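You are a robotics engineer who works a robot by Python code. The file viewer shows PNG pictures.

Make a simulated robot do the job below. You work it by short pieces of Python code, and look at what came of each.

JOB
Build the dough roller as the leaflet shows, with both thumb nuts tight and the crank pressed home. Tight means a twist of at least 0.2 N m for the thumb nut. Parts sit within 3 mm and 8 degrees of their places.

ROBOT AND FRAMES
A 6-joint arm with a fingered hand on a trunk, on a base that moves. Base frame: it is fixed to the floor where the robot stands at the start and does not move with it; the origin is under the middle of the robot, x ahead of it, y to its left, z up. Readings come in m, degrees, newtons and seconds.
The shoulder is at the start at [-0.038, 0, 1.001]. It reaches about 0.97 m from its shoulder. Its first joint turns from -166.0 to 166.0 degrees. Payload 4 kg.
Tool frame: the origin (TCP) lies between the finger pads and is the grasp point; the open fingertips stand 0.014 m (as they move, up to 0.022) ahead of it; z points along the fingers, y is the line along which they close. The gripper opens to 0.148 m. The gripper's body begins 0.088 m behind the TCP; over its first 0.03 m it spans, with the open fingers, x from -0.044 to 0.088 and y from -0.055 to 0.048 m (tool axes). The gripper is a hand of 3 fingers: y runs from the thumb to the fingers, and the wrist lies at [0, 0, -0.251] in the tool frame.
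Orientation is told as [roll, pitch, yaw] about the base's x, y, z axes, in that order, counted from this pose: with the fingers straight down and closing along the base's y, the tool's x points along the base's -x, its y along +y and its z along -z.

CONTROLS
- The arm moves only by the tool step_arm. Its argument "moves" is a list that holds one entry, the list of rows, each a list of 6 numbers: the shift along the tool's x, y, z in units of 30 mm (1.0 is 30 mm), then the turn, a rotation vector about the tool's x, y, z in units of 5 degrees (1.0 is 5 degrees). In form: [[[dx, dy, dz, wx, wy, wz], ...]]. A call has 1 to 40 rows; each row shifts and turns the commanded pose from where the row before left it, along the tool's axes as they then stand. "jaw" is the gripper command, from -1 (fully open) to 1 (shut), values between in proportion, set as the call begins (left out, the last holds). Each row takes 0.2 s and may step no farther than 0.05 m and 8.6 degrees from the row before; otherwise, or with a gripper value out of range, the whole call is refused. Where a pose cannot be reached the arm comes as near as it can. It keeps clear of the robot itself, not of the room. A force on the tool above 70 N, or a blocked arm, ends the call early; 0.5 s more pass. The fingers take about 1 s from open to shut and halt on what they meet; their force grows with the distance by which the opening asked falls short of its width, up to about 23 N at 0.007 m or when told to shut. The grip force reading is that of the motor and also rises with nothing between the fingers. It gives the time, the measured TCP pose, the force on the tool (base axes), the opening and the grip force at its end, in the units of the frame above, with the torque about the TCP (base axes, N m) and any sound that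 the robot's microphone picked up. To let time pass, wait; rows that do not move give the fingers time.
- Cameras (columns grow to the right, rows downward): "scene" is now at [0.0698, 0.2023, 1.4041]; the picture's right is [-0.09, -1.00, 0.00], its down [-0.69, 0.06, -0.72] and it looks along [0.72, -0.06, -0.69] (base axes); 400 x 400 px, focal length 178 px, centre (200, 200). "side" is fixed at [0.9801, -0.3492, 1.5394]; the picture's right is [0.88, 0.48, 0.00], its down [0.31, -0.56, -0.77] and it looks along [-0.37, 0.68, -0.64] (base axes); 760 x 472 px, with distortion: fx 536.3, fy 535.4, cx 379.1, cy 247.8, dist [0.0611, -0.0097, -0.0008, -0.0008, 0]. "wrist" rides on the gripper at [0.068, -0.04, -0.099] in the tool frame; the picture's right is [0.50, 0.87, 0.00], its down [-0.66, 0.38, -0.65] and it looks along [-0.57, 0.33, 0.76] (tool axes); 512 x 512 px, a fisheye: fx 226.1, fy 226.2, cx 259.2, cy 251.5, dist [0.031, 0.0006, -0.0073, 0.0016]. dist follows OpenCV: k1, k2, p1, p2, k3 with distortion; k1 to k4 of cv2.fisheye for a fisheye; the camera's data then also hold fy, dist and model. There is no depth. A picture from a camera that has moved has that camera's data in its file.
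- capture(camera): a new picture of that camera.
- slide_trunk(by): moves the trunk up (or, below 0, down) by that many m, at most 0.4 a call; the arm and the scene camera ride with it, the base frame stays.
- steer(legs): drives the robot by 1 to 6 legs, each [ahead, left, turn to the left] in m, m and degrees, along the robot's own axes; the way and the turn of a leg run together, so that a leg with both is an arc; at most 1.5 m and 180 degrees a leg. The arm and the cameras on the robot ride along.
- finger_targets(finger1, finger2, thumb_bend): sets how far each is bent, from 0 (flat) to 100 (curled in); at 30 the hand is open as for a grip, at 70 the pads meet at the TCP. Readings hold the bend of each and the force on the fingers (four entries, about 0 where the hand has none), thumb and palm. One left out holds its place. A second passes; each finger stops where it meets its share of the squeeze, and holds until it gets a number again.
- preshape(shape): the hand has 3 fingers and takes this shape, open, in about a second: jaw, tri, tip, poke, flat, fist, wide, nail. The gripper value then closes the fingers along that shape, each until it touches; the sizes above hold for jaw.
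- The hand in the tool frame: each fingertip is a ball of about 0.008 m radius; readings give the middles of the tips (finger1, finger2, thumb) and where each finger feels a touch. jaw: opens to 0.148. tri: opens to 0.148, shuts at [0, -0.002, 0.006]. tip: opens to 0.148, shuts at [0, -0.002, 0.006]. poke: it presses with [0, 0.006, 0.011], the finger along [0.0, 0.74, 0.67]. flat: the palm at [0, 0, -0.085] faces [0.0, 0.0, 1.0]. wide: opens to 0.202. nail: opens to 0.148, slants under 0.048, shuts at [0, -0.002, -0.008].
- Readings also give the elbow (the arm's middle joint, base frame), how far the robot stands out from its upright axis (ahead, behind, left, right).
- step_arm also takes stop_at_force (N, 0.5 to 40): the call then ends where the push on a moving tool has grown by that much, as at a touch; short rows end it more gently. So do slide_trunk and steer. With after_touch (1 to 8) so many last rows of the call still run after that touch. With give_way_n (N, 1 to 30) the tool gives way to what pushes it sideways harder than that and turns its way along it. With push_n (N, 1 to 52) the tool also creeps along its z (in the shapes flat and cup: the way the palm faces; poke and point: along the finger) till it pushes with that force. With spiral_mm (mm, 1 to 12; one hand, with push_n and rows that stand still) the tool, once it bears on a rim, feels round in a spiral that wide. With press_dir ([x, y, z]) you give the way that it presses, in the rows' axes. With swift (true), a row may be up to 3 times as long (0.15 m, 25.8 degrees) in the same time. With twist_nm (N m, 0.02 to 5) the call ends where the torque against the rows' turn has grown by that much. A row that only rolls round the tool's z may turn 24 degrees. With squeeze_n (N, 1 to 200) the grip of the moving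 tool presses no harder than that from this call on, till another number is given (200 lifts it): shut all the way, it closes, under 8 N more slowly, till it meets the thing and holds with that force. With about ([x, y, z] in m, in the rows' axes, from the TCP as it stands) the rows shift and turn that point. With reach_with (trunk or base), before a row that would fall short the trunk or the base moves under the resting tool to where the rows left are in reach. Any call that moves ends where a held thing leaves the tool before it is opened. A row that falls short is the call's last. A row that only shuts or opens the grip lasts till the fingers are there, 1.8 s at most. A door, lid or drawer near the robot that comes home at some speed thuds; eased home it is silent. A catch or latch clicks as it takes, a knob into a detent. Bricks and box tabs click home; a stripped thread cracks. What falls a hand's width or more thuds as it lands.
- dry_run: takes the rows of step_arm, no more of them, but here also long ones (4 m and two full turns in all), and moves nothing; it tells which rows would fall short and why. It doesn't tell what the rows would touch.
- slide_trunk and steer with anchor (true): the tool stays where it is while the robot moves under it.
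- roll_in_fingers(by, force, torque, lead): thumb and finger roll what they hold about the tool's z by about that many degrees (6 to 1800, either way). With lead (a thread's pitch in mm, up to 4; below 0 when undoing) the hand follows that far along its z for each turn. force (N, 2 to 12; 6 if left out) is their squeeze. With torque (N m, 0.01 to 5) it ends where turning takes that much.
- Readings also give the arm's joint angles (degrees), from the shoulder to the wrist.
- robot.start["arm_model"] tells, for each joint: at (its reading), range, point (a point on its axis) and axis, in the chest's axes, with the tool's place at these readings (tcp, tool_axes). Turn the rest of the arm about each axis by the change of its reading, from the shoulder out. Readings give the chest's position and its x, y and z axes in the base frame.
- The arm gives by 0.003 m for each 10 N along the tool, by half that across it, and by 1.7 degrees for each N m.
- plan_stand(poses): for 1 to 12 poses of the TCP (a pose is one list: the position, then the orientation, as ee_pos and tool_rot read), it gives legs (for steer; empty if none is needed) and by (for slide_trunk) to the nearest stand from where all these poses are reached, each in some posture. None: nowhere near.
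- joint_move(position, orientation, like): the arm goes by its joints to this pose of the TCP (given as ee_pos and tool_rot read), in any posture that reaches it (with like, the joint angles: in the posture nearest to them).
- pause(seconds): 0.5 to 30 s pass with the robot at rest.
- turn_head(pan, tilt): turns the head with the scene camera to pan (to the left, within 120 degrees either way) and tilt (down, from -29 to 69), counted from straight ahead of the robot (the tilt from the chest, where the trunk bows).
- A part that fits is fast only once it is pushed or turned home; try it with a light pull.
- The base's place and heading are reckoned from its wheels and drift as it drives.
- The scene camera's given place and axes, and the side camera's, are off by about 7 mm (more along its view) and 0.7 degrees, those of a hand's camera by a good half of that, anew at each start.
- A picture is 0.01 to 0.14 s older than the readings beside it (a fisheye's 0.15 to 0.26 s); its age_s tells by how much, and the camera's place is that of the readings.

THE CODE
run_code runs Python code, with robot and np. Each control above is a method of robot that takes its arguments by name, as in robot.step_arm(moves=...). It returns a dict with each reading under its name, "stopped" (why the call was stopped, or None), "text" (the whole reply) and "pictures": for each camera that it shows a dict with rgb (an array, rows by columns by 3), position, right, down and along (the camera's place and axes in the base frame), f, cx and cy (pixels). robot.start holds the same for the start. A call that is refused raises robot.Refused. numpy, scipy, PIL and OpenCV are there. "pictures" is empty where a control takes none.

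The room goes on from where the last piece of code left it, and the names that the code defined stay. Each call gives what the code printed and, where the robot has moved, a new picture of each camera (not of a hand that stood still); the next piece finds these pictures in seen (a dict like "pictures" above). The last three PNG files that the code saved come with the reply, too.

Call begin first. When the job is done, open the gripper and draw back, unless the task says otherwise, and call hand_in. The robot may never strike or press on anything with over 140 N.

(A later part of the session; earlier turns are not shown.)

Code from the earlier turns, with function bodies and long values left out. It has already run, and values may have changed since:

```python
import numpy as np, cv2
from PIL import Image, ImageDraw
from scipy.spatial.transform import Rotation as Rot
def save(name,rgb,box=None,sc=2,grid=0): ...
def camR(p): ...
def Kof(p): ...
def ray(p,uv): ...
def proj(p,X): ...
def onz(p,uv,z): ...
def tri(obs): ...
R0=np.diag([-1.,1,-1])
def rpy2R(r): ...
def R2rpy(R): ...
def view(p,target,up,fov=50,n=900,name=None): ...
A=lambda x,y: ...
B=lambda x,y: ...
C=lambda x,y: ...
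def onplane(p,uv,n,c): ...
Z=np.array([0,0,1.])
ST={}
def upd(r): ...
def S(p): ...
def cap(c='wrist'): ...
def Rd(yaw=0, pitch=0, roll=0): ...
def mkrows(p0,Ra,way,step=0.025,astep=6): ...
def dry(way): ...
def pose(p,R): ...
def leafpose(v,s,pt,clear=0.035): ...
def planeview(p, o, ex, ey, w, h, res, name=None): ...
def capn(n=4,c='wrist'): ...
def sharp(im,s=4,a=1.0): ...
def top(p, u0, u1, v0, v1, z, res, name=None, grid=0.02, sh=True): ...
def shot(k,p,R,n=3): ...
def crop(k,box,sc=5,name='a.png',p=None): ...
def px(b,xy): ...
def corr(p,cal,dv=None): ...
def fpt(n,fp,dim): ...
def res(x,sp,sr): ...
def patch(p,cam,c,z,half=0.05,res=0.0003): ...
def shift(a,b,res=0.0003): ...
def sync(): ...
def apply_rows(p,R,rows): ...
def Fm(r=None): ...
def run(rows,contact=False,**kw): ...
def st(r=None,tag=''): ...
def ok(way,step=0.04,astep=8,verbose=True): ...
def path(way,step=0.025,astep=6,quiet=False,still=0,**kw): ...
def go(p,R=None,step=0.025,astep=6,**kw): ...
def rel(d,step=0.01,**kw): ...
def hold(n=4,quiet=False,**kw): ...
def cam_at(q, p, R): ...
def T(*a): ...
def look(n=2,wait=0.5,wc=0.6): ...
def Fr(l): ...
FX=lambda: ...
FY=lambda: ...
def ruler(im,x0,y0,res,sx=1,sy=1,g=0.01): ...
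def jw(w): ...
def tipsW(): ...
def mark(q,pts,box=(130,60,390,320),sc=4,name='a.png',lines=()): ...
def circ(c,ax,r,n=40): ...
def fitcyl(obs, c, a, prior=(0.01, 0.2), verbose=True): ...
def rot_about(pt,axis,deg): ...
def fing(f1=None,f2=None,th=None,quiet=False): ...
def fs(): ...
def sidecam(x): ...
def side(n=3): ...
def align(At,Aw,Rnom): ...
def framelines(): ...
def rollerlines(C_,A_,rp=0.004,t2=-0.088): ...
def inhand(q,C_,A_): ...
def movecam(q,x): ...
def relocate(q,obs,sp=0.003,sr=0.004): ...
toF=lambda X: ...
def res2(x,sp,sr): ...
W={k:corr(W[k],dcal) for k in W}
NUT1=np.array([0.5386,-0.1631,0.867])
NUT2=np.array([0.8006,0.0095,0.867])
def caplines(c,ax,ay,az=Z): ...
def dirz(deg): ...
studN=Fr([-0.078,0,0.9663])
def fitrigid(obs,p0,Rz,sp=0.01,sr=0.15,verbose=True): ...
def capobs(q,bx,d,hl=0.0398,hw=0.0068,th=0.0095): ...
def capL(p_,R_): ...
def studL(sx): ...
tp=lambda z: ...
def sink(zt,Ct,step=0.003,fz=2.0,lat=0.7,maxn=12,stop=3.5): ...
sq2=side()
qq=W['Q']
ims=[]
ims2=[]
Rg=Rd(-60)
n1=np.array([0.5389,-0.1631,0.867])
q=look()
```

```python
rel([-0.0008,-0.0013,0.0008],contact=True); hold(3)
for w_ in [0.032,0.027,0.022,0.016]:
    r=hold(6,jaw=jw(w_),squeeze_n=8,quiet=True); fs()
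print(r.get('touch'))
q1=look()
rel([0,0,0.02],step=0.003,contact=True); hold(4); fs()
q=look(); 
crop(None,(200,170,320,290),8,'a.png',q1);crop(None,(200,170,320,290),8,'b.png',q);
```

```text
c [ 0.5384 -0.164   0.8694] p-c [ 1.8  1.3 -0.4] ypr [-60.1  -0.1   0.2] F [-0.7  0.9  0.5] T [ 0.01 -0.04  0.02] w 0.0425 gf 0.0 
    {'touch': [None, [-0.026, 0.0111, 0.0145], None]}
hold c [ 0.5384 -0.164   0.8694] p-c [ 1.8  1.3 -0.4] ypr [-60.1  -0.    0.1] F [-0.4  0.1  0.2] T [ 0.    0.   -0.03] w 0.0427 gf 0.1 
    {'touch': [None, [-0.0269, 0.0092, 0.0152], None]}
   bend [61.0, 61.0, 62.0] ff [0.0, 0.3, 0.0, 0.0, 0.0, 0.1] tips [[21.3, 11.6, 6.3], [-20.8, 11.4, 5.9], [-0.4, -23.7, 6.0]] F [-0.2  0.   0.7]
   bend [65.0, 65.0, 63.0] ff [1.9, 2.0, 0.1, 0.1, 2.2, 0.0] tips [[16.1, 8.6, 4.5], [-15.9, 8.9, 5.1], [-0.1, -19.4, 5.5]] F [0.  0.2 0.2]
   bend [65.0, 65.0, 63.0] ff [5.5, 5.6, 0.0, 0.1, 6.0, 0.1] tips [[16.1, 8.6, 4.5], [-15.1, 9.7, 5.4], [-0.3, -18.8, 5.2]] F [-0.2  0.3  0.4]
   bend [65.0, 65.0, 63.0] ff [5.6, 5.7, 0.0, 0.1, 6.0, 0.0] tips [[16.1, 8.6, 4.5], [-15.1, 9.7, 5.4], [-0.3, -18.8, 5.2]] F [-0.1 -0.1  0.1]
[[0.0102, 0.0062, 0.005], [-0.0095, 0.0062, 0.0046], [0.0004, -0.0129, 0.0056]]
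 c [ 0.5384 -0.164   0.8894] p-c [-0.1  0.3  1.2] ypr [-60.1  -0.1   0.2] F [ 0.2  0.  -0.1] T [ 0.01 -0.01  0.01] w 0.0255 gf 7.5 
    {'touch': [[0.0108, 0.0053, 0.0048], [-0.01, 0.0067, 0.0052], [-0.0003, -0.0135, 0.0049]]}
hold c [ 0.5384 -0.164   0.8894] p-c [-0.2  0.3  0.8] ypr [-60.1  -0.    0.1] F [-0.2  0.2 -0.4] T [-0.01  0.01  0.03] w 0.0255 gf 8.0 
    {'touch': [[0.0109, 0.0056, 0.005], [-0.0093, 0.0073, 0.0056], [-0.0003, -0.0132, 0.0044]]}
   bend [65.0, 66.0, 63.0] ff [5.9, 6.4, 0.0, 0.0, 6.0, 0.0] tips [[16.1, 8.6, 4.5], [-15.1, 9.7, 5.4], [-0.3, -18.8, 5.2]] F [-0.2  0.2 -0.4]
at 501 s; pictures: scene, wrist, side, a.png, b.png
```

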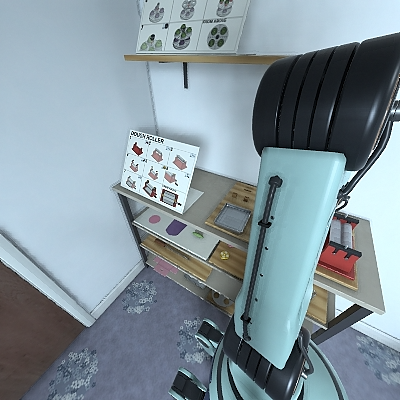

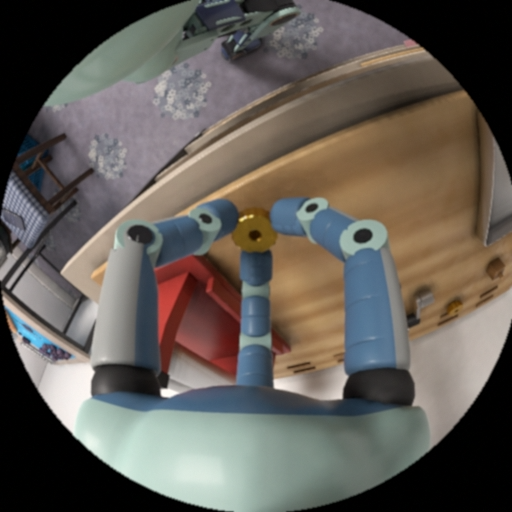

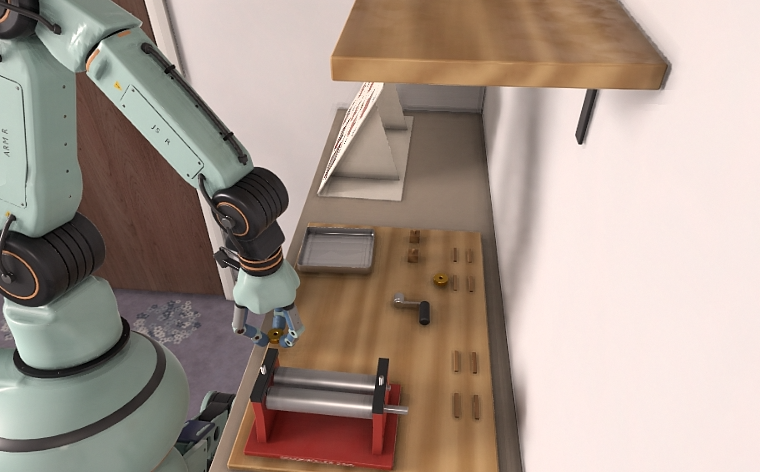

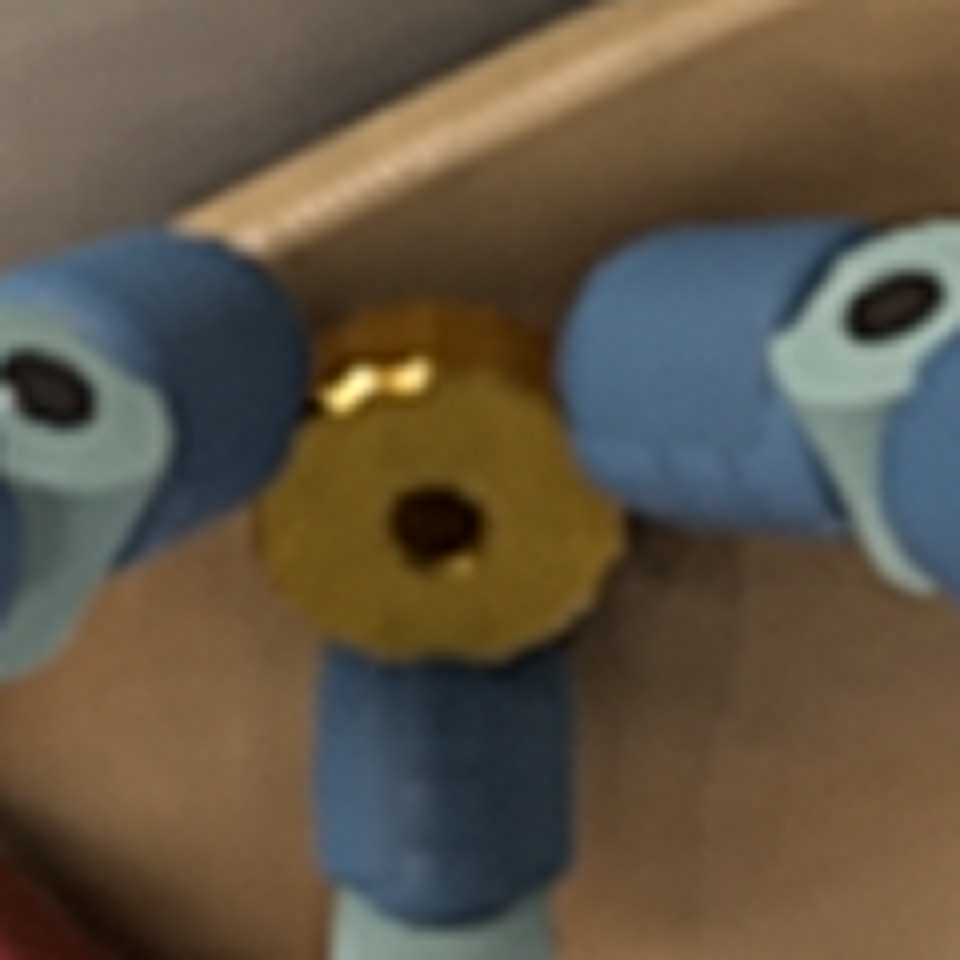

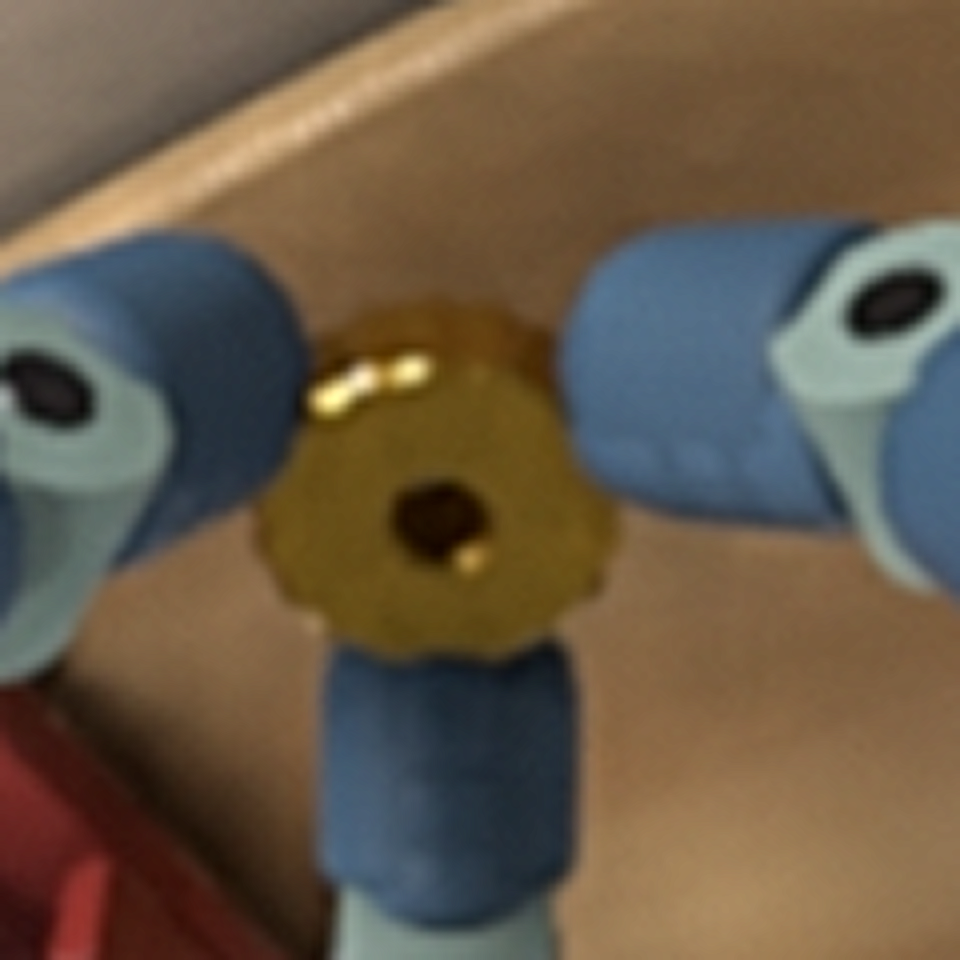

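```python
def tool_pt(q,uv,zt):
    d=q['Rt'].T@ray(q,uv); o=q['Rt'].T@(q['position']-q['tcp']); return o+d*(zt-o[2])/d[2]
print([tool_pt(q,px((200,170,8),(438,524)),z) for z in(0.001,0.002,0.003)])
Rn=Rd(40)
path([(ST['cp']+[0,0,0.11],Rd(-30)),(studN+[0,0,0.034],Rn)],step=0.02,astep=6); fs()
q=look(3); sq2=side()
Cn=np.array([0.0,-0.0004,0.002])
def nutL(p_,R_): return [circ(p_+R_[:,2]*t,R_[:,2],r_) for t,r_ in[(0,0.013),(0,0.003),(0.010,0.013)]]
def capsL(): return capL(Fr([-0.078,0,0.955]),Rd(-92.1))[:2]+capL(Fr([0.078,0,0.955]),Rd(-92.1))[:2]
Ln_=capsL()+[circ(studN,Z,0.003)]+nutL(q['tcp']+q['Rt']@Cn,q['Rt'])
mark(q,[],(170,110,340,280),6,'a.png',Ln_); mark(sq2,[],(215,320,305,420),10,'b.png',Ln_)
```

```text
[array([ 0.0013, -0.001 ,  0.001 ]), array([ 0.0006, -0.0006,  0.002 ]), array([-0.    , -0.0003,  0.003 ])]
 c [ 0.5585 -0.2849  1.0016] p-c [ 0.  -0.   1.2] ypr [39.7 -0.1  0.2] F [-0.1  0.3 -0.8] T [-0.    0.02 -0.01] w 0.0252 gf 7.2 
    {'touch': [[0.0114, 0.0059, 0.0053], [-0.0096, 0.0064, 0.0049], [-0.0001, -0.013, 0.0053]]}
   bend [65.0, 65.0, 63.0] ff [5.5, 5.8, 0.0, 0.0, 6.0, 0.1] tips [[16.1, 8.6, 4.5], [-15.1, 9.7, 5.4], [-0.3, -18.8, 5.2]] F [-0.1  0.3 -0.8]
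at 506 s; pictures: scene, wrist, side, a.png, b.png
```

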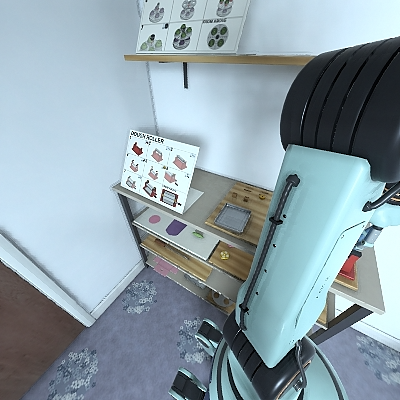

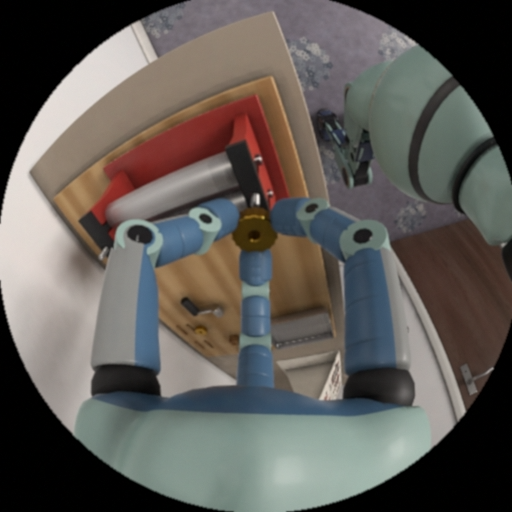

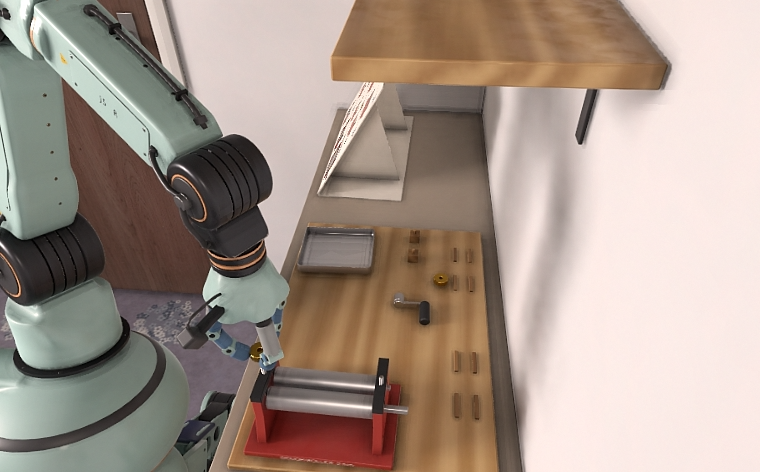

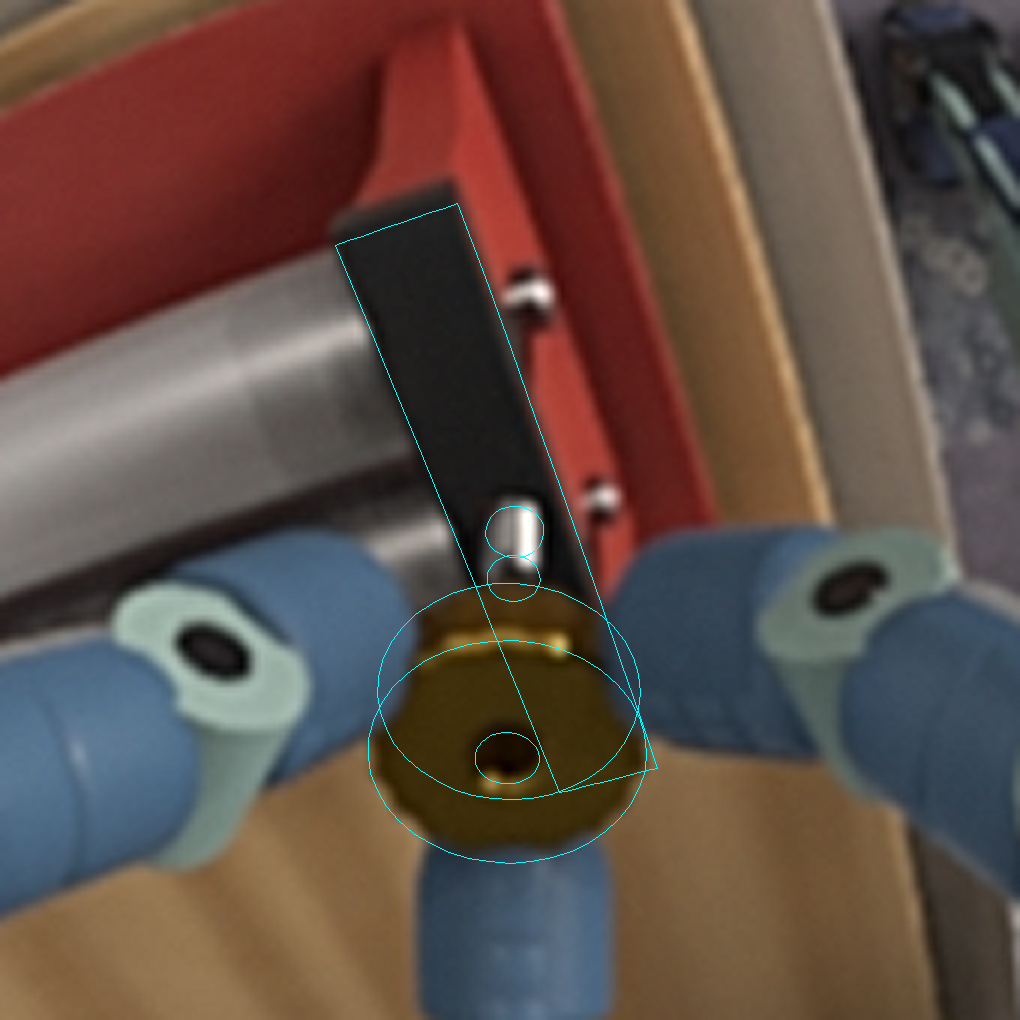

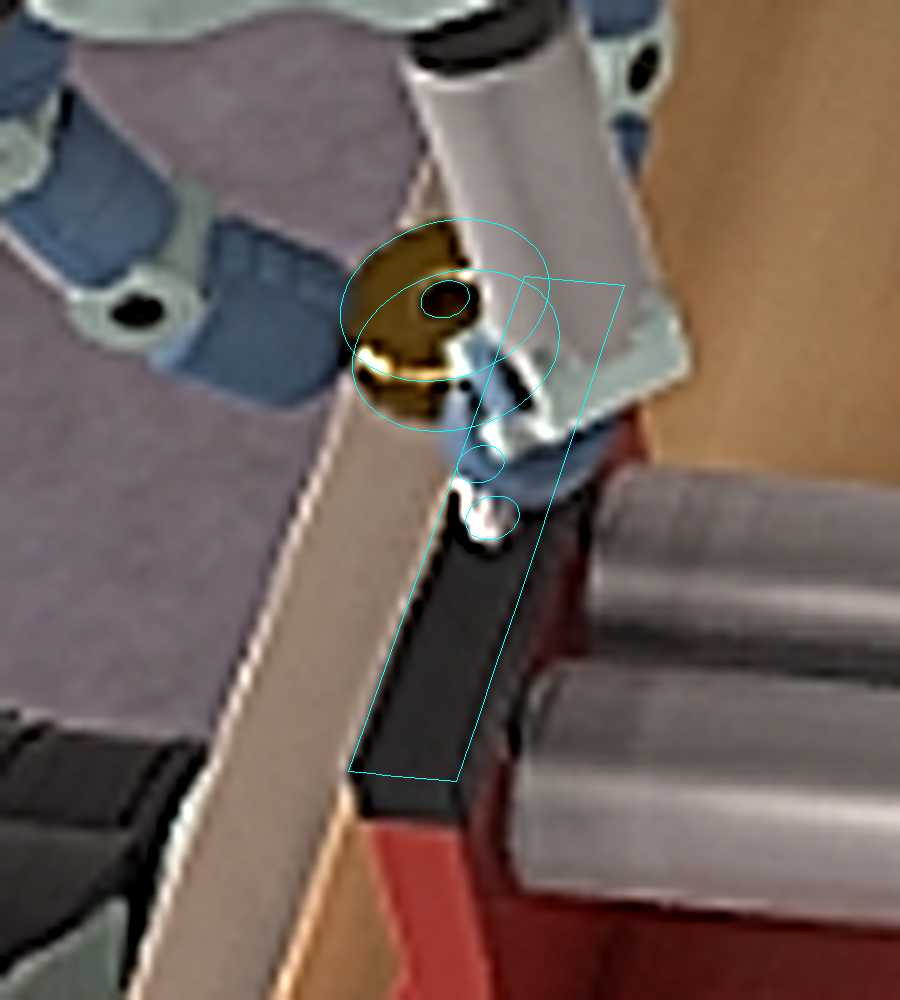

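```python
pn=studN+[0,-0.0003,0]-Rn@np.array([0.0003,-0.0004,0])
go(pn+[0,0,0.022],Rn,step=0.003,stop_at_force=2.5,quiet=True)
r=go(pn+[0,0,0.004],Rn,step=0.001,stop_at_force=2.5,contact=True); hold(5); fs(); print(toF(ST['p']))
q=look(3); sq2=side()
Ln_=capsL()+[circ(studN,Z,0.003)]+nutL(q['tcp']+q['Rt']@Cn,q['Rt'])
mark(q,[],(190,150,320,280),7,'a.png',Ln_); mark(sq2,[],(215,320,305,420),10,'b.png',Ln_)
```

```text
c [ 0.558  -0.2851  0.9742] p-c [0. 0. 0.] ypr [40.1 -0.1  0.1] F [-0.8 -0.2  0.6] T [-0.02 -0.    0.03] w 0.0259 gf 8.3 STOP stopped in row 15: the force on the tool changed by as much as was ask
    {'touch': [[0.0106, 0.005, 0.0053], [-0.0096, 0.0062, 0.0049], [0.0007, -0.0129, 0.0052]]}
hold c [ 0.558  -0.2851  0.9742] p-c [0. 0. 0.] ypr [40.1 -0.1  0.1] F [-0.4  0.4  0.7] T [0.03 0.03 0.01] w 0.0259 gf 7.9 
    {'touch': [[0.0102, 0.0066, 0.0045], [-0.0103, 0.0059, 0.0051], [0.0002, -0.0135, 0.0045]]}
   bend [65.0, 65.0, 63.0] ff [6.4, 6.1, 0.0, 0.1, 5.7, 0.1] tips [[16.1, 8.6, 4.5], [-15.1, 9.7, 5.4], [-0.3, -18.8, 5.2]] F [-0.4  0.4  0.7]
[-0.0785 -0.0002  0.9742]
at 513 s; pictures: scene, wrist, side, a.png, b.png
```

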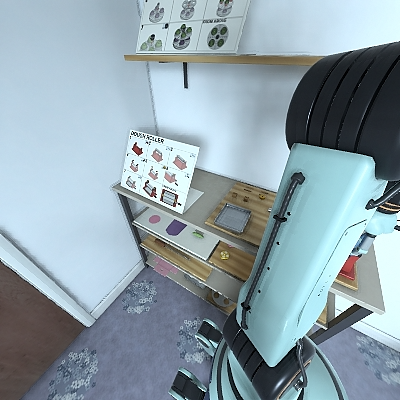

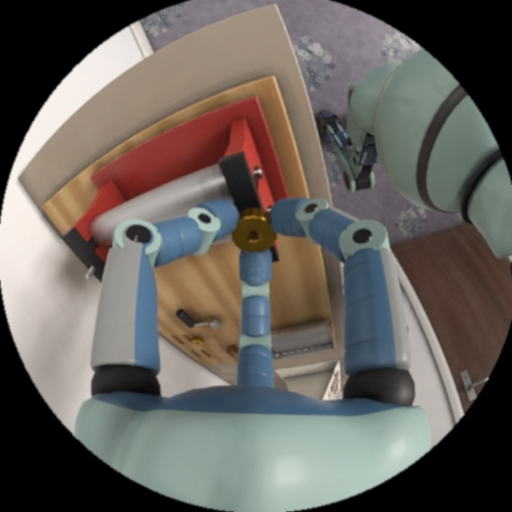

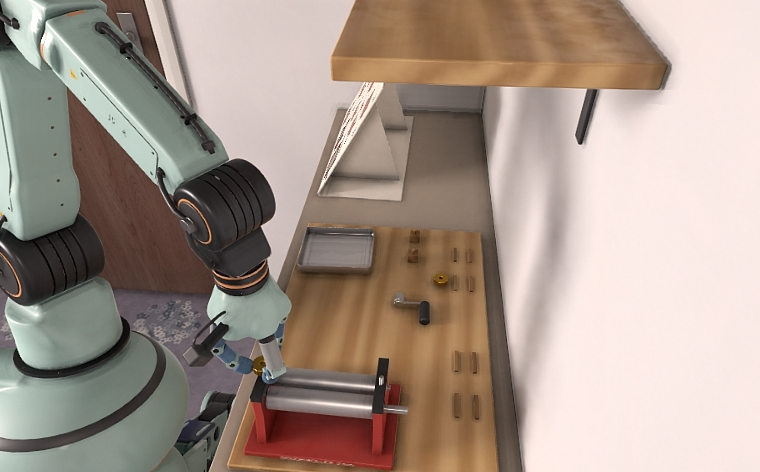

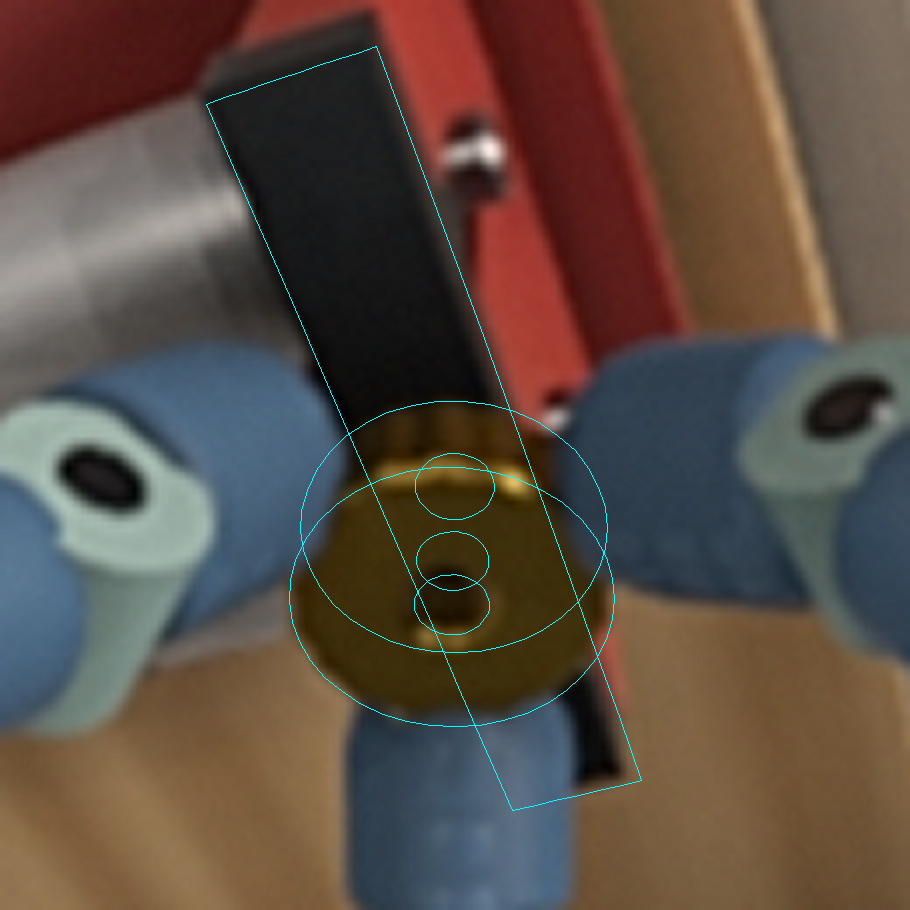

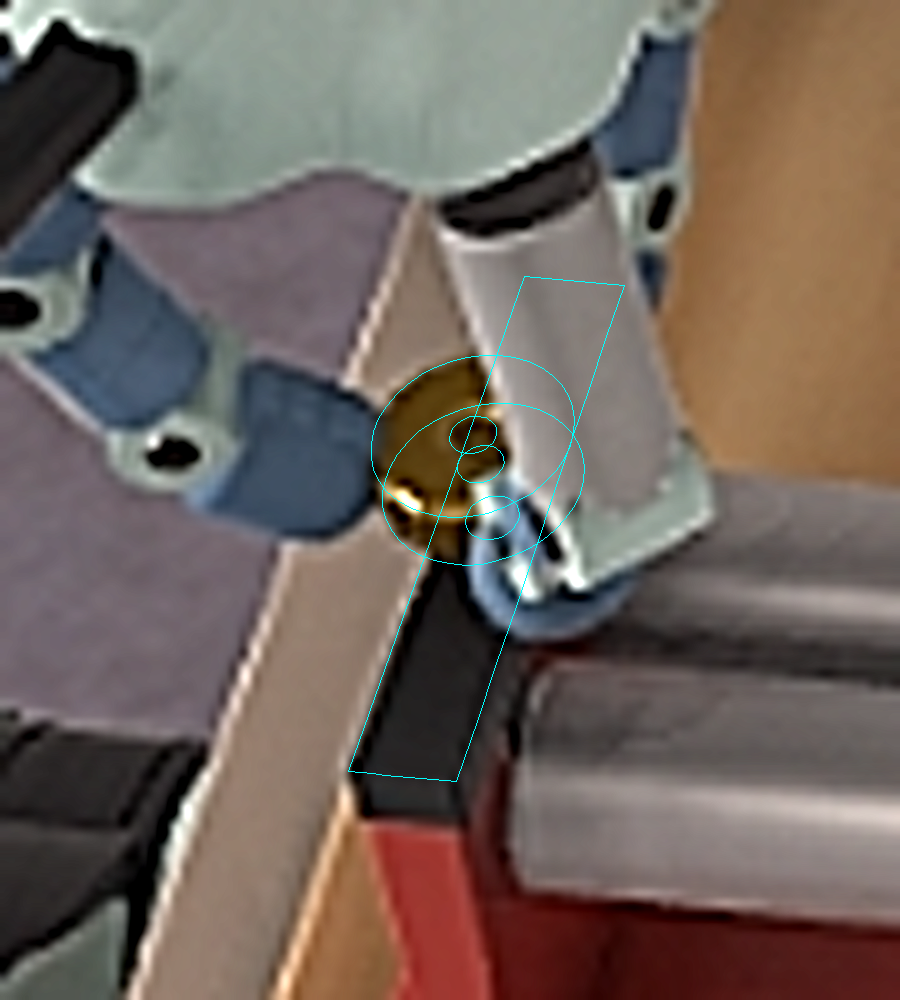

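```python
def yaw(): return Rot.from_matrix(ST['R']@R0.T).as_euler('zyx',degrees=True)[0]
def turn(deg,per=10,dz=0.0,**kw):
    n=int(np.ceil(abs(deg)/per)); rows=[[0,0,dz/n/0.03,0,0,deg/n/5]]*n
    r=run([[float(x) for x in rw] for rw in rows],contact=True,**kw); st(r,'turn'); return r
for i in range(3):
    r=turn(100,push_n=2,twist_nm=0.15); print(toF(ST['p']),r['finger forces'],r.get("joints allow a turn about the tool's z of"))
    if r['stopped']: break
print(r['text'])
q=look(2); sq2=side()
Ln_=capsL()+[circ(studN,Z,0.003)]+nutL(q['tcp']+q['Rt']@Cn,q['Rt'])
mark(q,[],(190,150,320,280),7,'a.png',Ln_); mark(sq2,[],(215,320,305,420),10,'b.png',Ln_)
```

```text
turn c [ 0.5584 -0.2857  0.9737] p-c [0. 0. 0.] ypr [-60.1  -0.1  -0.2] F [ 3.1 -0.5  3.6] T [-0.01 -0.06  0.04] w 0.0254 gf 8.2 
    {'touch': [[0.0109, 0.006, 0.005], [-0.0114, 0.0064, 0.0045], [0.0001, -0.0127, 0.0051]]}
[-0.078  -0.0008  0.9737] [6.2, 7.9, 0.1, 0.0, 4.8, 0.1] [230.0, -100.0]
turn c [ 0.558  -0.2856  0.9726] p-c [0. 0. 0.] ypr [-160.1    0.1   -0.1] F [ 1.7 -2.1  2.7] T [0.02 0.   0.05] w 0.0268 gf 8.4 
    {'touch': [[0.0103, 0.0056, 0.0035], [-0.0091, 0.0052, 0.0037], [0.0, -0.0131, 0.0043]]}
[-0.0785 -0.0007  0.9726] [6.9, 6.7, 0.1, 0.0, 4.4, 0.0] [130.0, -200.0]
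turn c [ 0.5577 -0.2857  0.9746] p-c [0. 0. 0.] ypr [100.    0.    0.1] F [-2.6 -1.   0.5] T [0.03 0.01 0.01] w 0.0263 gf 7.8 
    {'touch': [[0.0108, 0.0049, 0.0041], [-0.0096, 0.0062, 0.0039], [0.0003, -0.0135, 0.0055]]}
[-0.0788 -0.0008  0.9746] [6.5, 5.8, 0.0, 0.0, 4.7, 0.0] [30.0, -300.0]
clock: 519.9
ee_pos: [0.6252, -0.0418, 0.9746]
tool_rot: [0.0, -0.1, 123.3]
force: [-2.0, -2.0, 0.5]
ft_torque: [0.02, 0.02, 0.01]
gripper_width: 0.0263
gripper_force: 7.8
shape: tip
bend: [65.0, 66.0, 63.0]
finger forces: [6.5, 5.8, 0.0, 0.0, 4.7, 0.0]
fingertips: [[0.0159, 0.009, 0.0039], [-0.0147, 0.0094, 0.0042], [-0.0003, -0.0188, 0.0052]]
touch: [[0.0108, 0.0049, 0.0041], [-0.0096, 0.0062, 0.0039], [0.0003, -0.0135, 0.0055]]
joint angles: [118.6, 11.2, 0.0, 114.7, 11.5, 60.1, 135.1]
elbow: [0.3115, 0.0103, 1.3647]
joints allow a turn about the tool's z of: [30.0, -300.0]
trunk travel left (down, up): [-0.15, 0.167]
robot x, y, heading: [0.2148, -0.0071, 113.3]
stands out: [0.26, 0.316, 0.35, 0.435]
chest position: [0.2415, -0.0691, 1.0077]
chest axes: [[-0.3876, 0.9008, -0.1959], [-0.9185, -0.3953, -0.0002], [-0.0776, 0.1799, 0.9806]]
head pan, tilt: [-60.0, 40.0]
at 520 s; pictures: scene, wrist, side, a.png, b.png
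```

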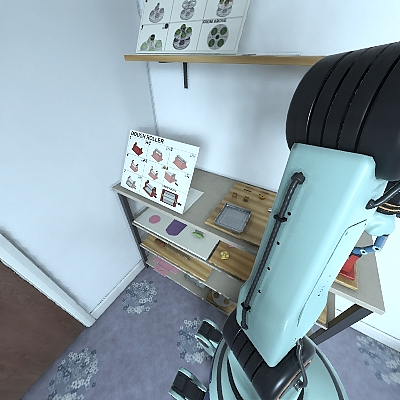

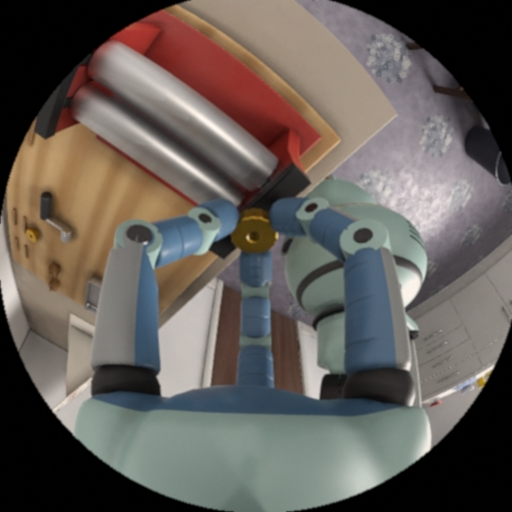

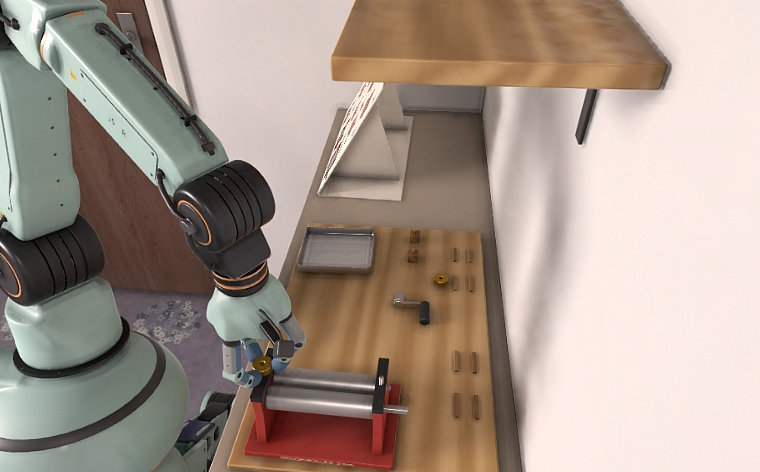

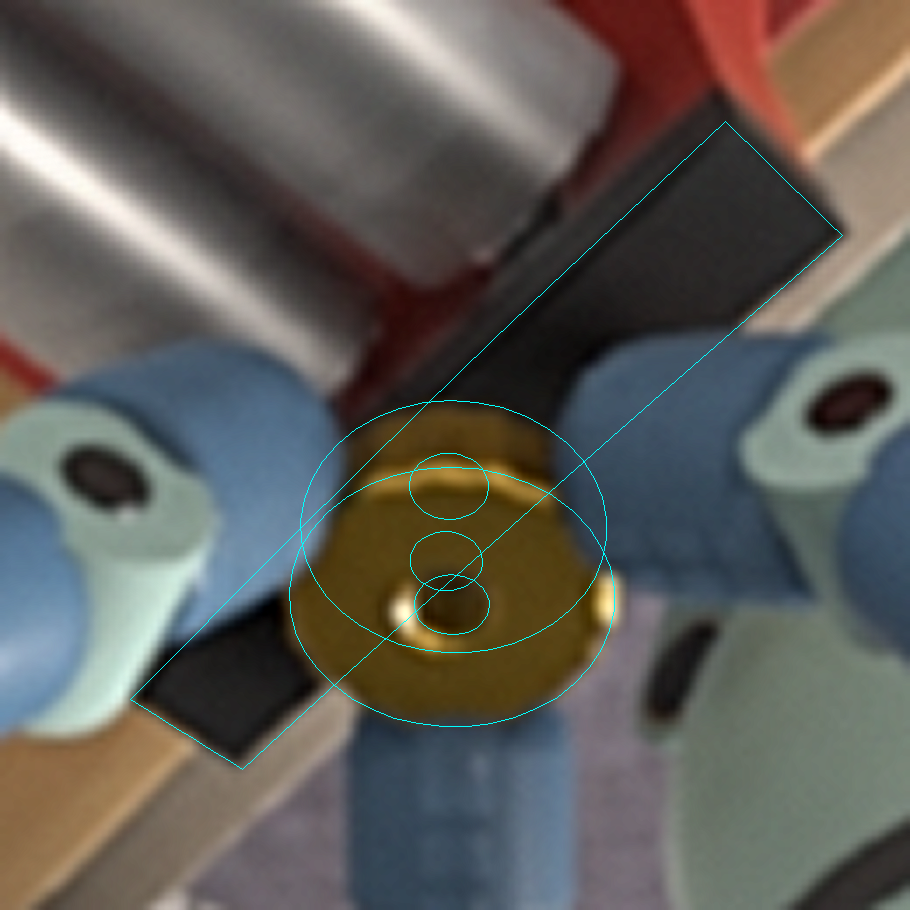

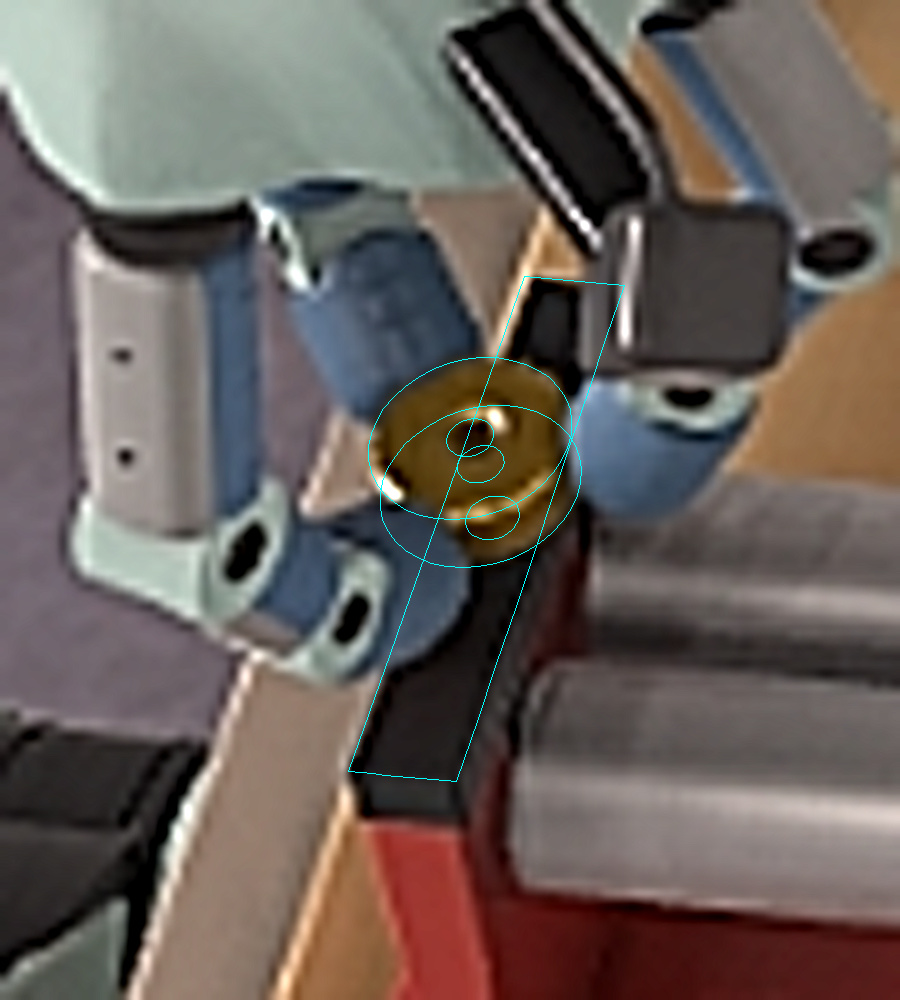

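```python
hold(4)
r=rel([0,0,0.0015],step=0.0008,stop_at_force=3,contact=True); hold(5); fs()
```

```text
hold c [ 0.5577 -0.2857  0.9746] p-c [ 0.1 -0.1  0. ] ypr [100.4  -0.1   0.1] F [-2.  -1.   0.7] T [ 0.01 -0.05  0.01] w 0.0249 gf 7.7 
    {'touch': [[0.0103, 0.0059, 0.0048], [-0.0101, 0.0061, 0.0047], [-0.0002, -0.0133, 0.0047]]}
 c [ 0.5576 -0.2861  0.9742] p-c [0. 0. 0.] ypr [100.4  -0.1   0.1] F [-0.2 -1.1 -0.1] T [0.   0.   0.03] w 0.0243 gf 7.9 STOP stopped in row 2: the force on the tool changed by as much as was aske
    {'touch': [[0.0111, 0.0061, 0.0046], [-0.0096, 0.0055, 0.0053], [0.0002, -0.0126, 0.005]]}
hold c [ 0.5576 -0.2861  0.9742] p-c [0. 0. 0.] ypr [100.4  -0.1   0.1] F [-0.6 -0.9  0.3] T [-0.01  0.    0.01] w 0.0243 gf 8.7 
    {'touch': [[0.0108, 0.0066, 0.0042], [-0.0102, 0.0063, 0.0048], [0.0004, -0.0136, 0.0053]]}
   bend [65.0, 65.0, 63.0] ff [6.1, 5.7, 0.0, 0.0, 5.3, 0.0] tips [[16.2, 9.6, 5.0], [-14.6, 8.9, 4.5], [-0.3, -18.8, 5.2]] F [-0.6 -0.9  0.3]
at 524 s; pictures: scene, wrist, side
```

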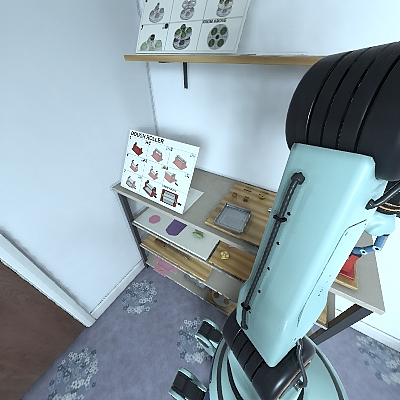

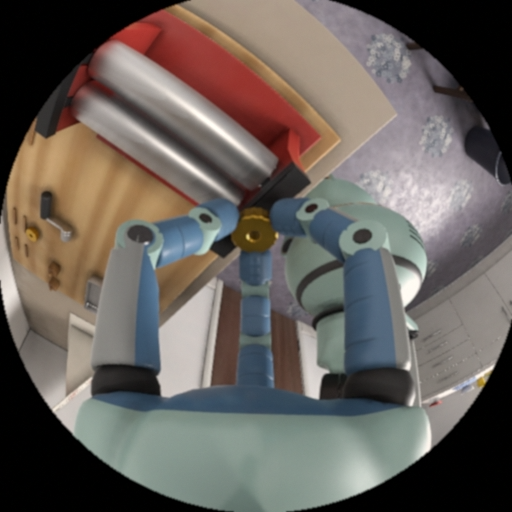

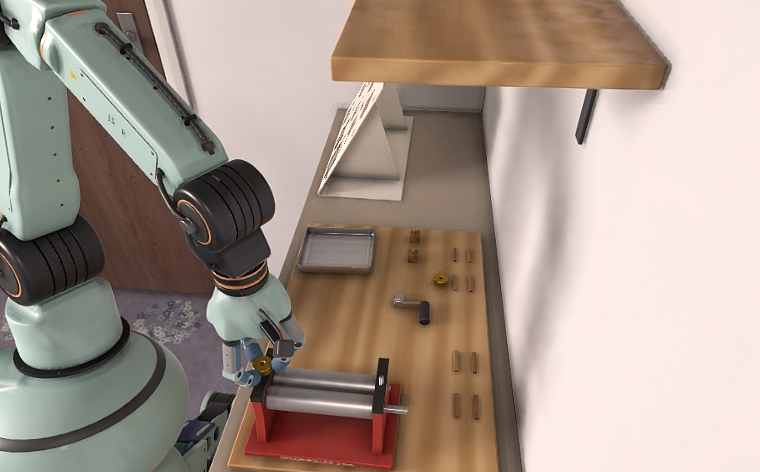

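```python
def rewind(p,y0,y1):
    # open-hand turn from yaw y0 to y1 about p
    ys=np.linspace(y0,y1,4)[1:]
    rows=mkrows(ST['cp'],ST['cR'],[(p,Rd(y)) for y in ys],0.02,8.2)
    r=run(rows); st(r,'rewind'); return r
hold(5,jaw=jw(0.038),quiet=True); fs()
pc=np.array([0.5582,-0.2858,0.9738])
rewind(pc,-260,40)
q=look(2); mark(q,[],(200,170,320,290),8,'a.png',nutL(q['tcp']+q['Rt']@np.array([0,0,0.002]),q['Rt']))
hold(5,jaw=jw(0.028),quiet=True); hold(5,jaw=jw(0.016)); fs()
for i in range(3):
    r=turn(100,push_n=1.5,twist_nm=0.15); print(toF(ST['p']),r['finger forces'])
    if r['stopped']: break
q=look(2); sq2=side()
Ln_=capsL()+[circ(studN,Z,0.003)]+nutL(q['tcp']+q['Rt']@Cn,q['Rt'])
mark(q,[],(190,150,320,280),7,'b.png',Ln_)
```

```text
bend [60.0, 60.0, 60.0] ff [0.1, 0.0, 0.0, 0.1, 0.1, 0.0] tips [[22.6, 13.9, 6.7], [-24.5, 14.1, 6.7], [-0.3, -26.9, 5.9]] F [-0.  -0.3  0.2]
rewind c [ 0.5582 -0.2858  0.9738] p-c [-0.   0.   0.1] ypr [40.2  0.  -0. ] F [ 0.4 -0.3  0.9] T [ 0.02  0.01 -0.02] w 0.038 gf 0.0 
hold c [ 0.5582 -0.2858  0.9738] p-c [-0.2 -0.8  0.3] ypr [40.  -0.2  0.1] F [ 0.2 -0.4 -0. ] T [-0.04  0.01  0.  ] w 0.0231 gf 5.5 
    {'touch': [[0.0108, 0.0066, 0.0053], [-0.0115, 0.0066, 0.0053], [0.0002, -0.0127, 0.0063]]}
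   bend [65.0, 65.0, 64.0] ff [4.5, 3.8, 0.0, 0.1, 4.8, 0.0] tips [[16.0, 7.9, 4.7], [-15.6, 8.3, 5.2], [-0.1, -18.7, 5.9]] F [ 0.2 -0.4 -0. ]
turn c [ 0.5581 -0.2859  0.9723] p-c [0. 0. 0.] ypr [-60.1   0.   -0.4] F [ 1.1 -1.1  1.7] T [0.   0.01 0.05] w 0.0241 gf 6.7 
    {'touch': [[0.0108, 0.0058, 0.005], [-0.011, 0.0057, 0.005], [0.0, -0.0135, 0.0046]]}
[-0.0783 -0.001   0.9723] [4.7, 5.0, 0.0, 0.0, 5.5, 0.0]
turn c [ 0.5582 -0.286   0.9718] p-c [0. 0. 0.] ypr [-160.1    0.2   -0.3] F [0.7 0.  2. ] T [-0.03  0.    0.05] w 0.0241 gf 8.0 
    {'touch': [[0.0109, 0.006, 0.0049], [-0.01, 0.0063, 0.0052], [-0.0002, -0.0134, 0.0049]]}
[-0.0783 -0.0011  0.9718] [5.5, 5.4, 0.1, 0.1, 5.7, 0.1]
turn c [ 0.5571 -0.2858  0.9723] p-c [0. 0. 0.] ypr [99.8 -0.  -0.1] F [-0.1 -0.5  1.1] T [-0.01  0.    0.04] w 0.024 gf 5.2 
    {'touch': [[0.0118, 0.0064, 0.0052], [-0.0107, 0.0061, 0.0051], [0.0006, -0.0132, 0.0048]]}
[-0.0794 -0.0009  0.9723] [4.7, 4.3, 0.0, 0.1, 5.2, 0.0]
at 545 s; pictures: scene, wrist, side, a.png, b.png
```

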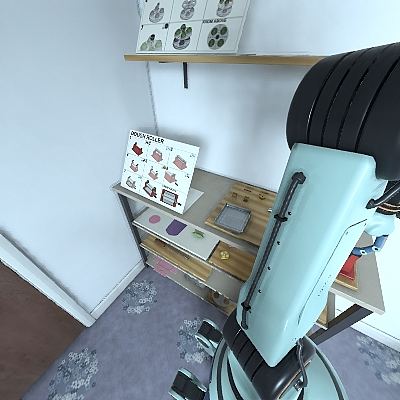

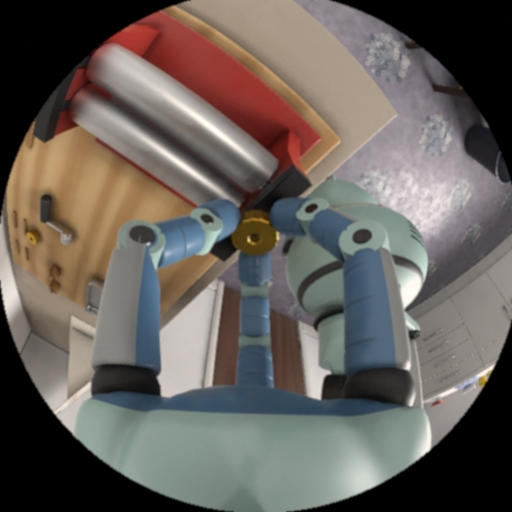

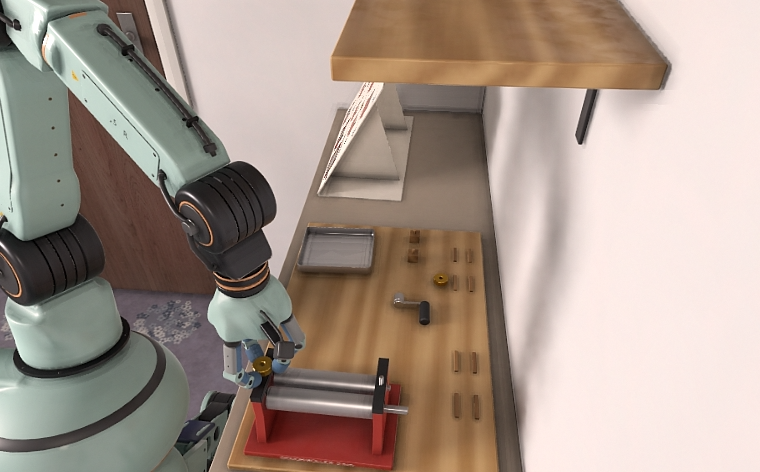

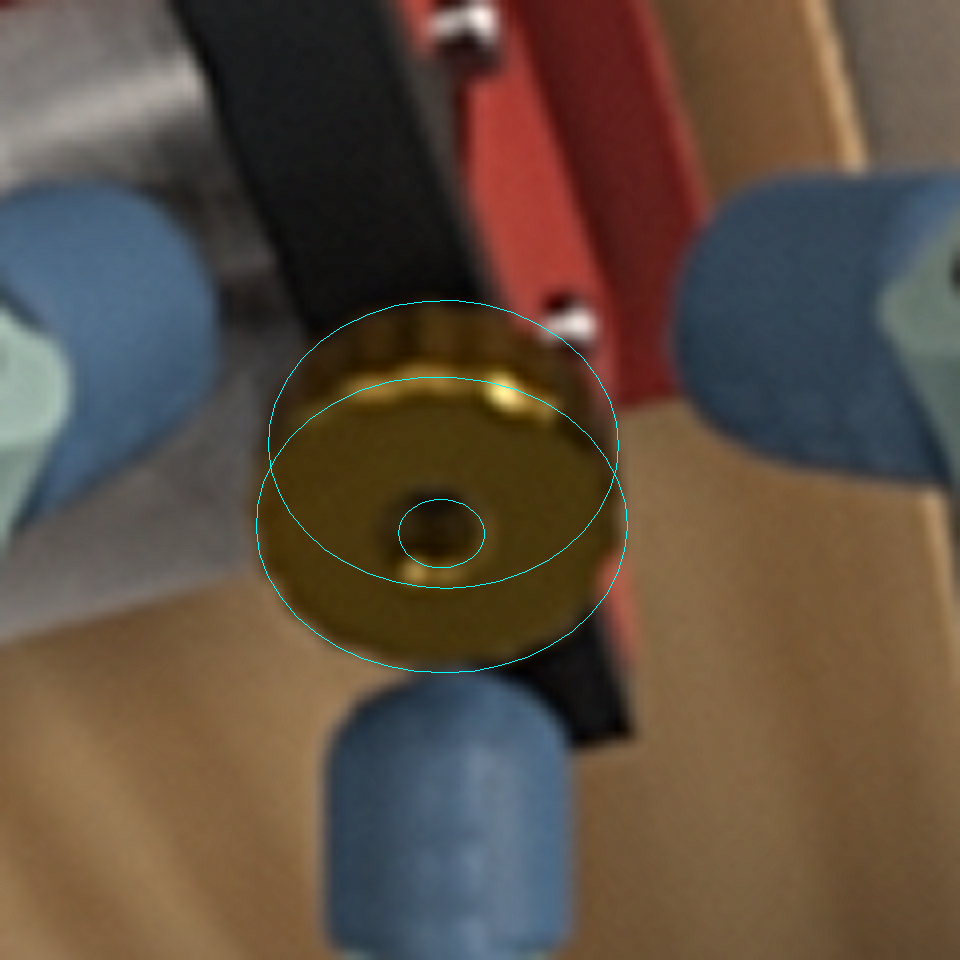

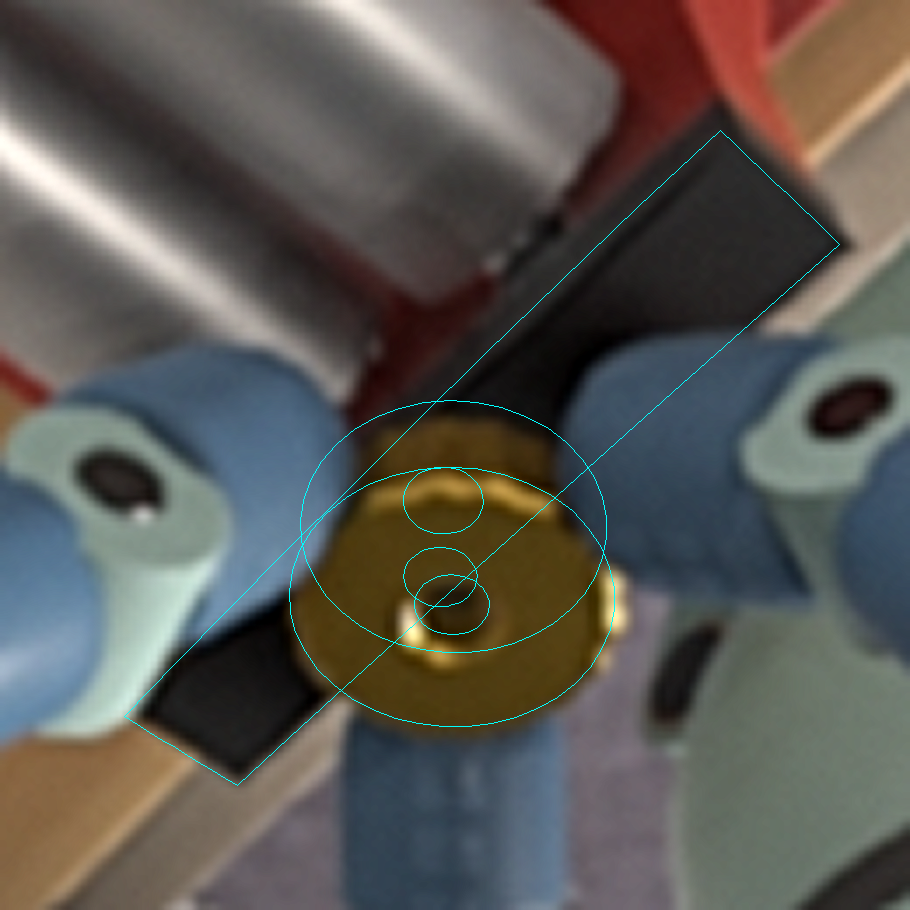

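```python
prev=np.array(Image.open('a.png'))
hold(5,jaw=jw(0.038),quiet=True)
rewind(pc,-260,40)
q=look(3); NV=[q]; mark(q,[],(200,170,320,290),8,'b.png',nutL(q['tcp']+q['Rt']@np.array([0,0,0.002]),q['Rt']))
now=np.array(Image.open('b.png'))
def eshift(a,b_,box):
    g=lambda im:cv2.GaussianBlur(im[box[1]:box[3],box[0]:box[2],0].astype(np.float32),(0,0),5)
    Wm=np.eye(2,3,dtype=np.float32); cc,Wm=cv2.findTransformECC(g(a),g(b_),Wm,cv2.MOTION_TRANSLATION,(3,200,1e-6),None,5); return np.round(Wm[:,2]/8,2),round(cc,3)
print('nut',eshift(prev,now,(260,290,640,660)),'cheek',eshift(prev,now,(150,0,680,280)))
```

```text
rewind c [ 0.5585 -0.2857  0.9734] p-c [ 0.3  0.1 -0.4] ypr [40.4  0.1  0.2] F [-0.6  0.2  0. ] T [-0.01  0.    0.  ] w 0.0386 gf 0.0 
nut (array([1.94, 0.11], dtype=float32), 0.965) cheek (array([1.69, 0.31], dtype=float32), 0.992)
at 556 s; pictures: scene, wrist, side, b.png
```

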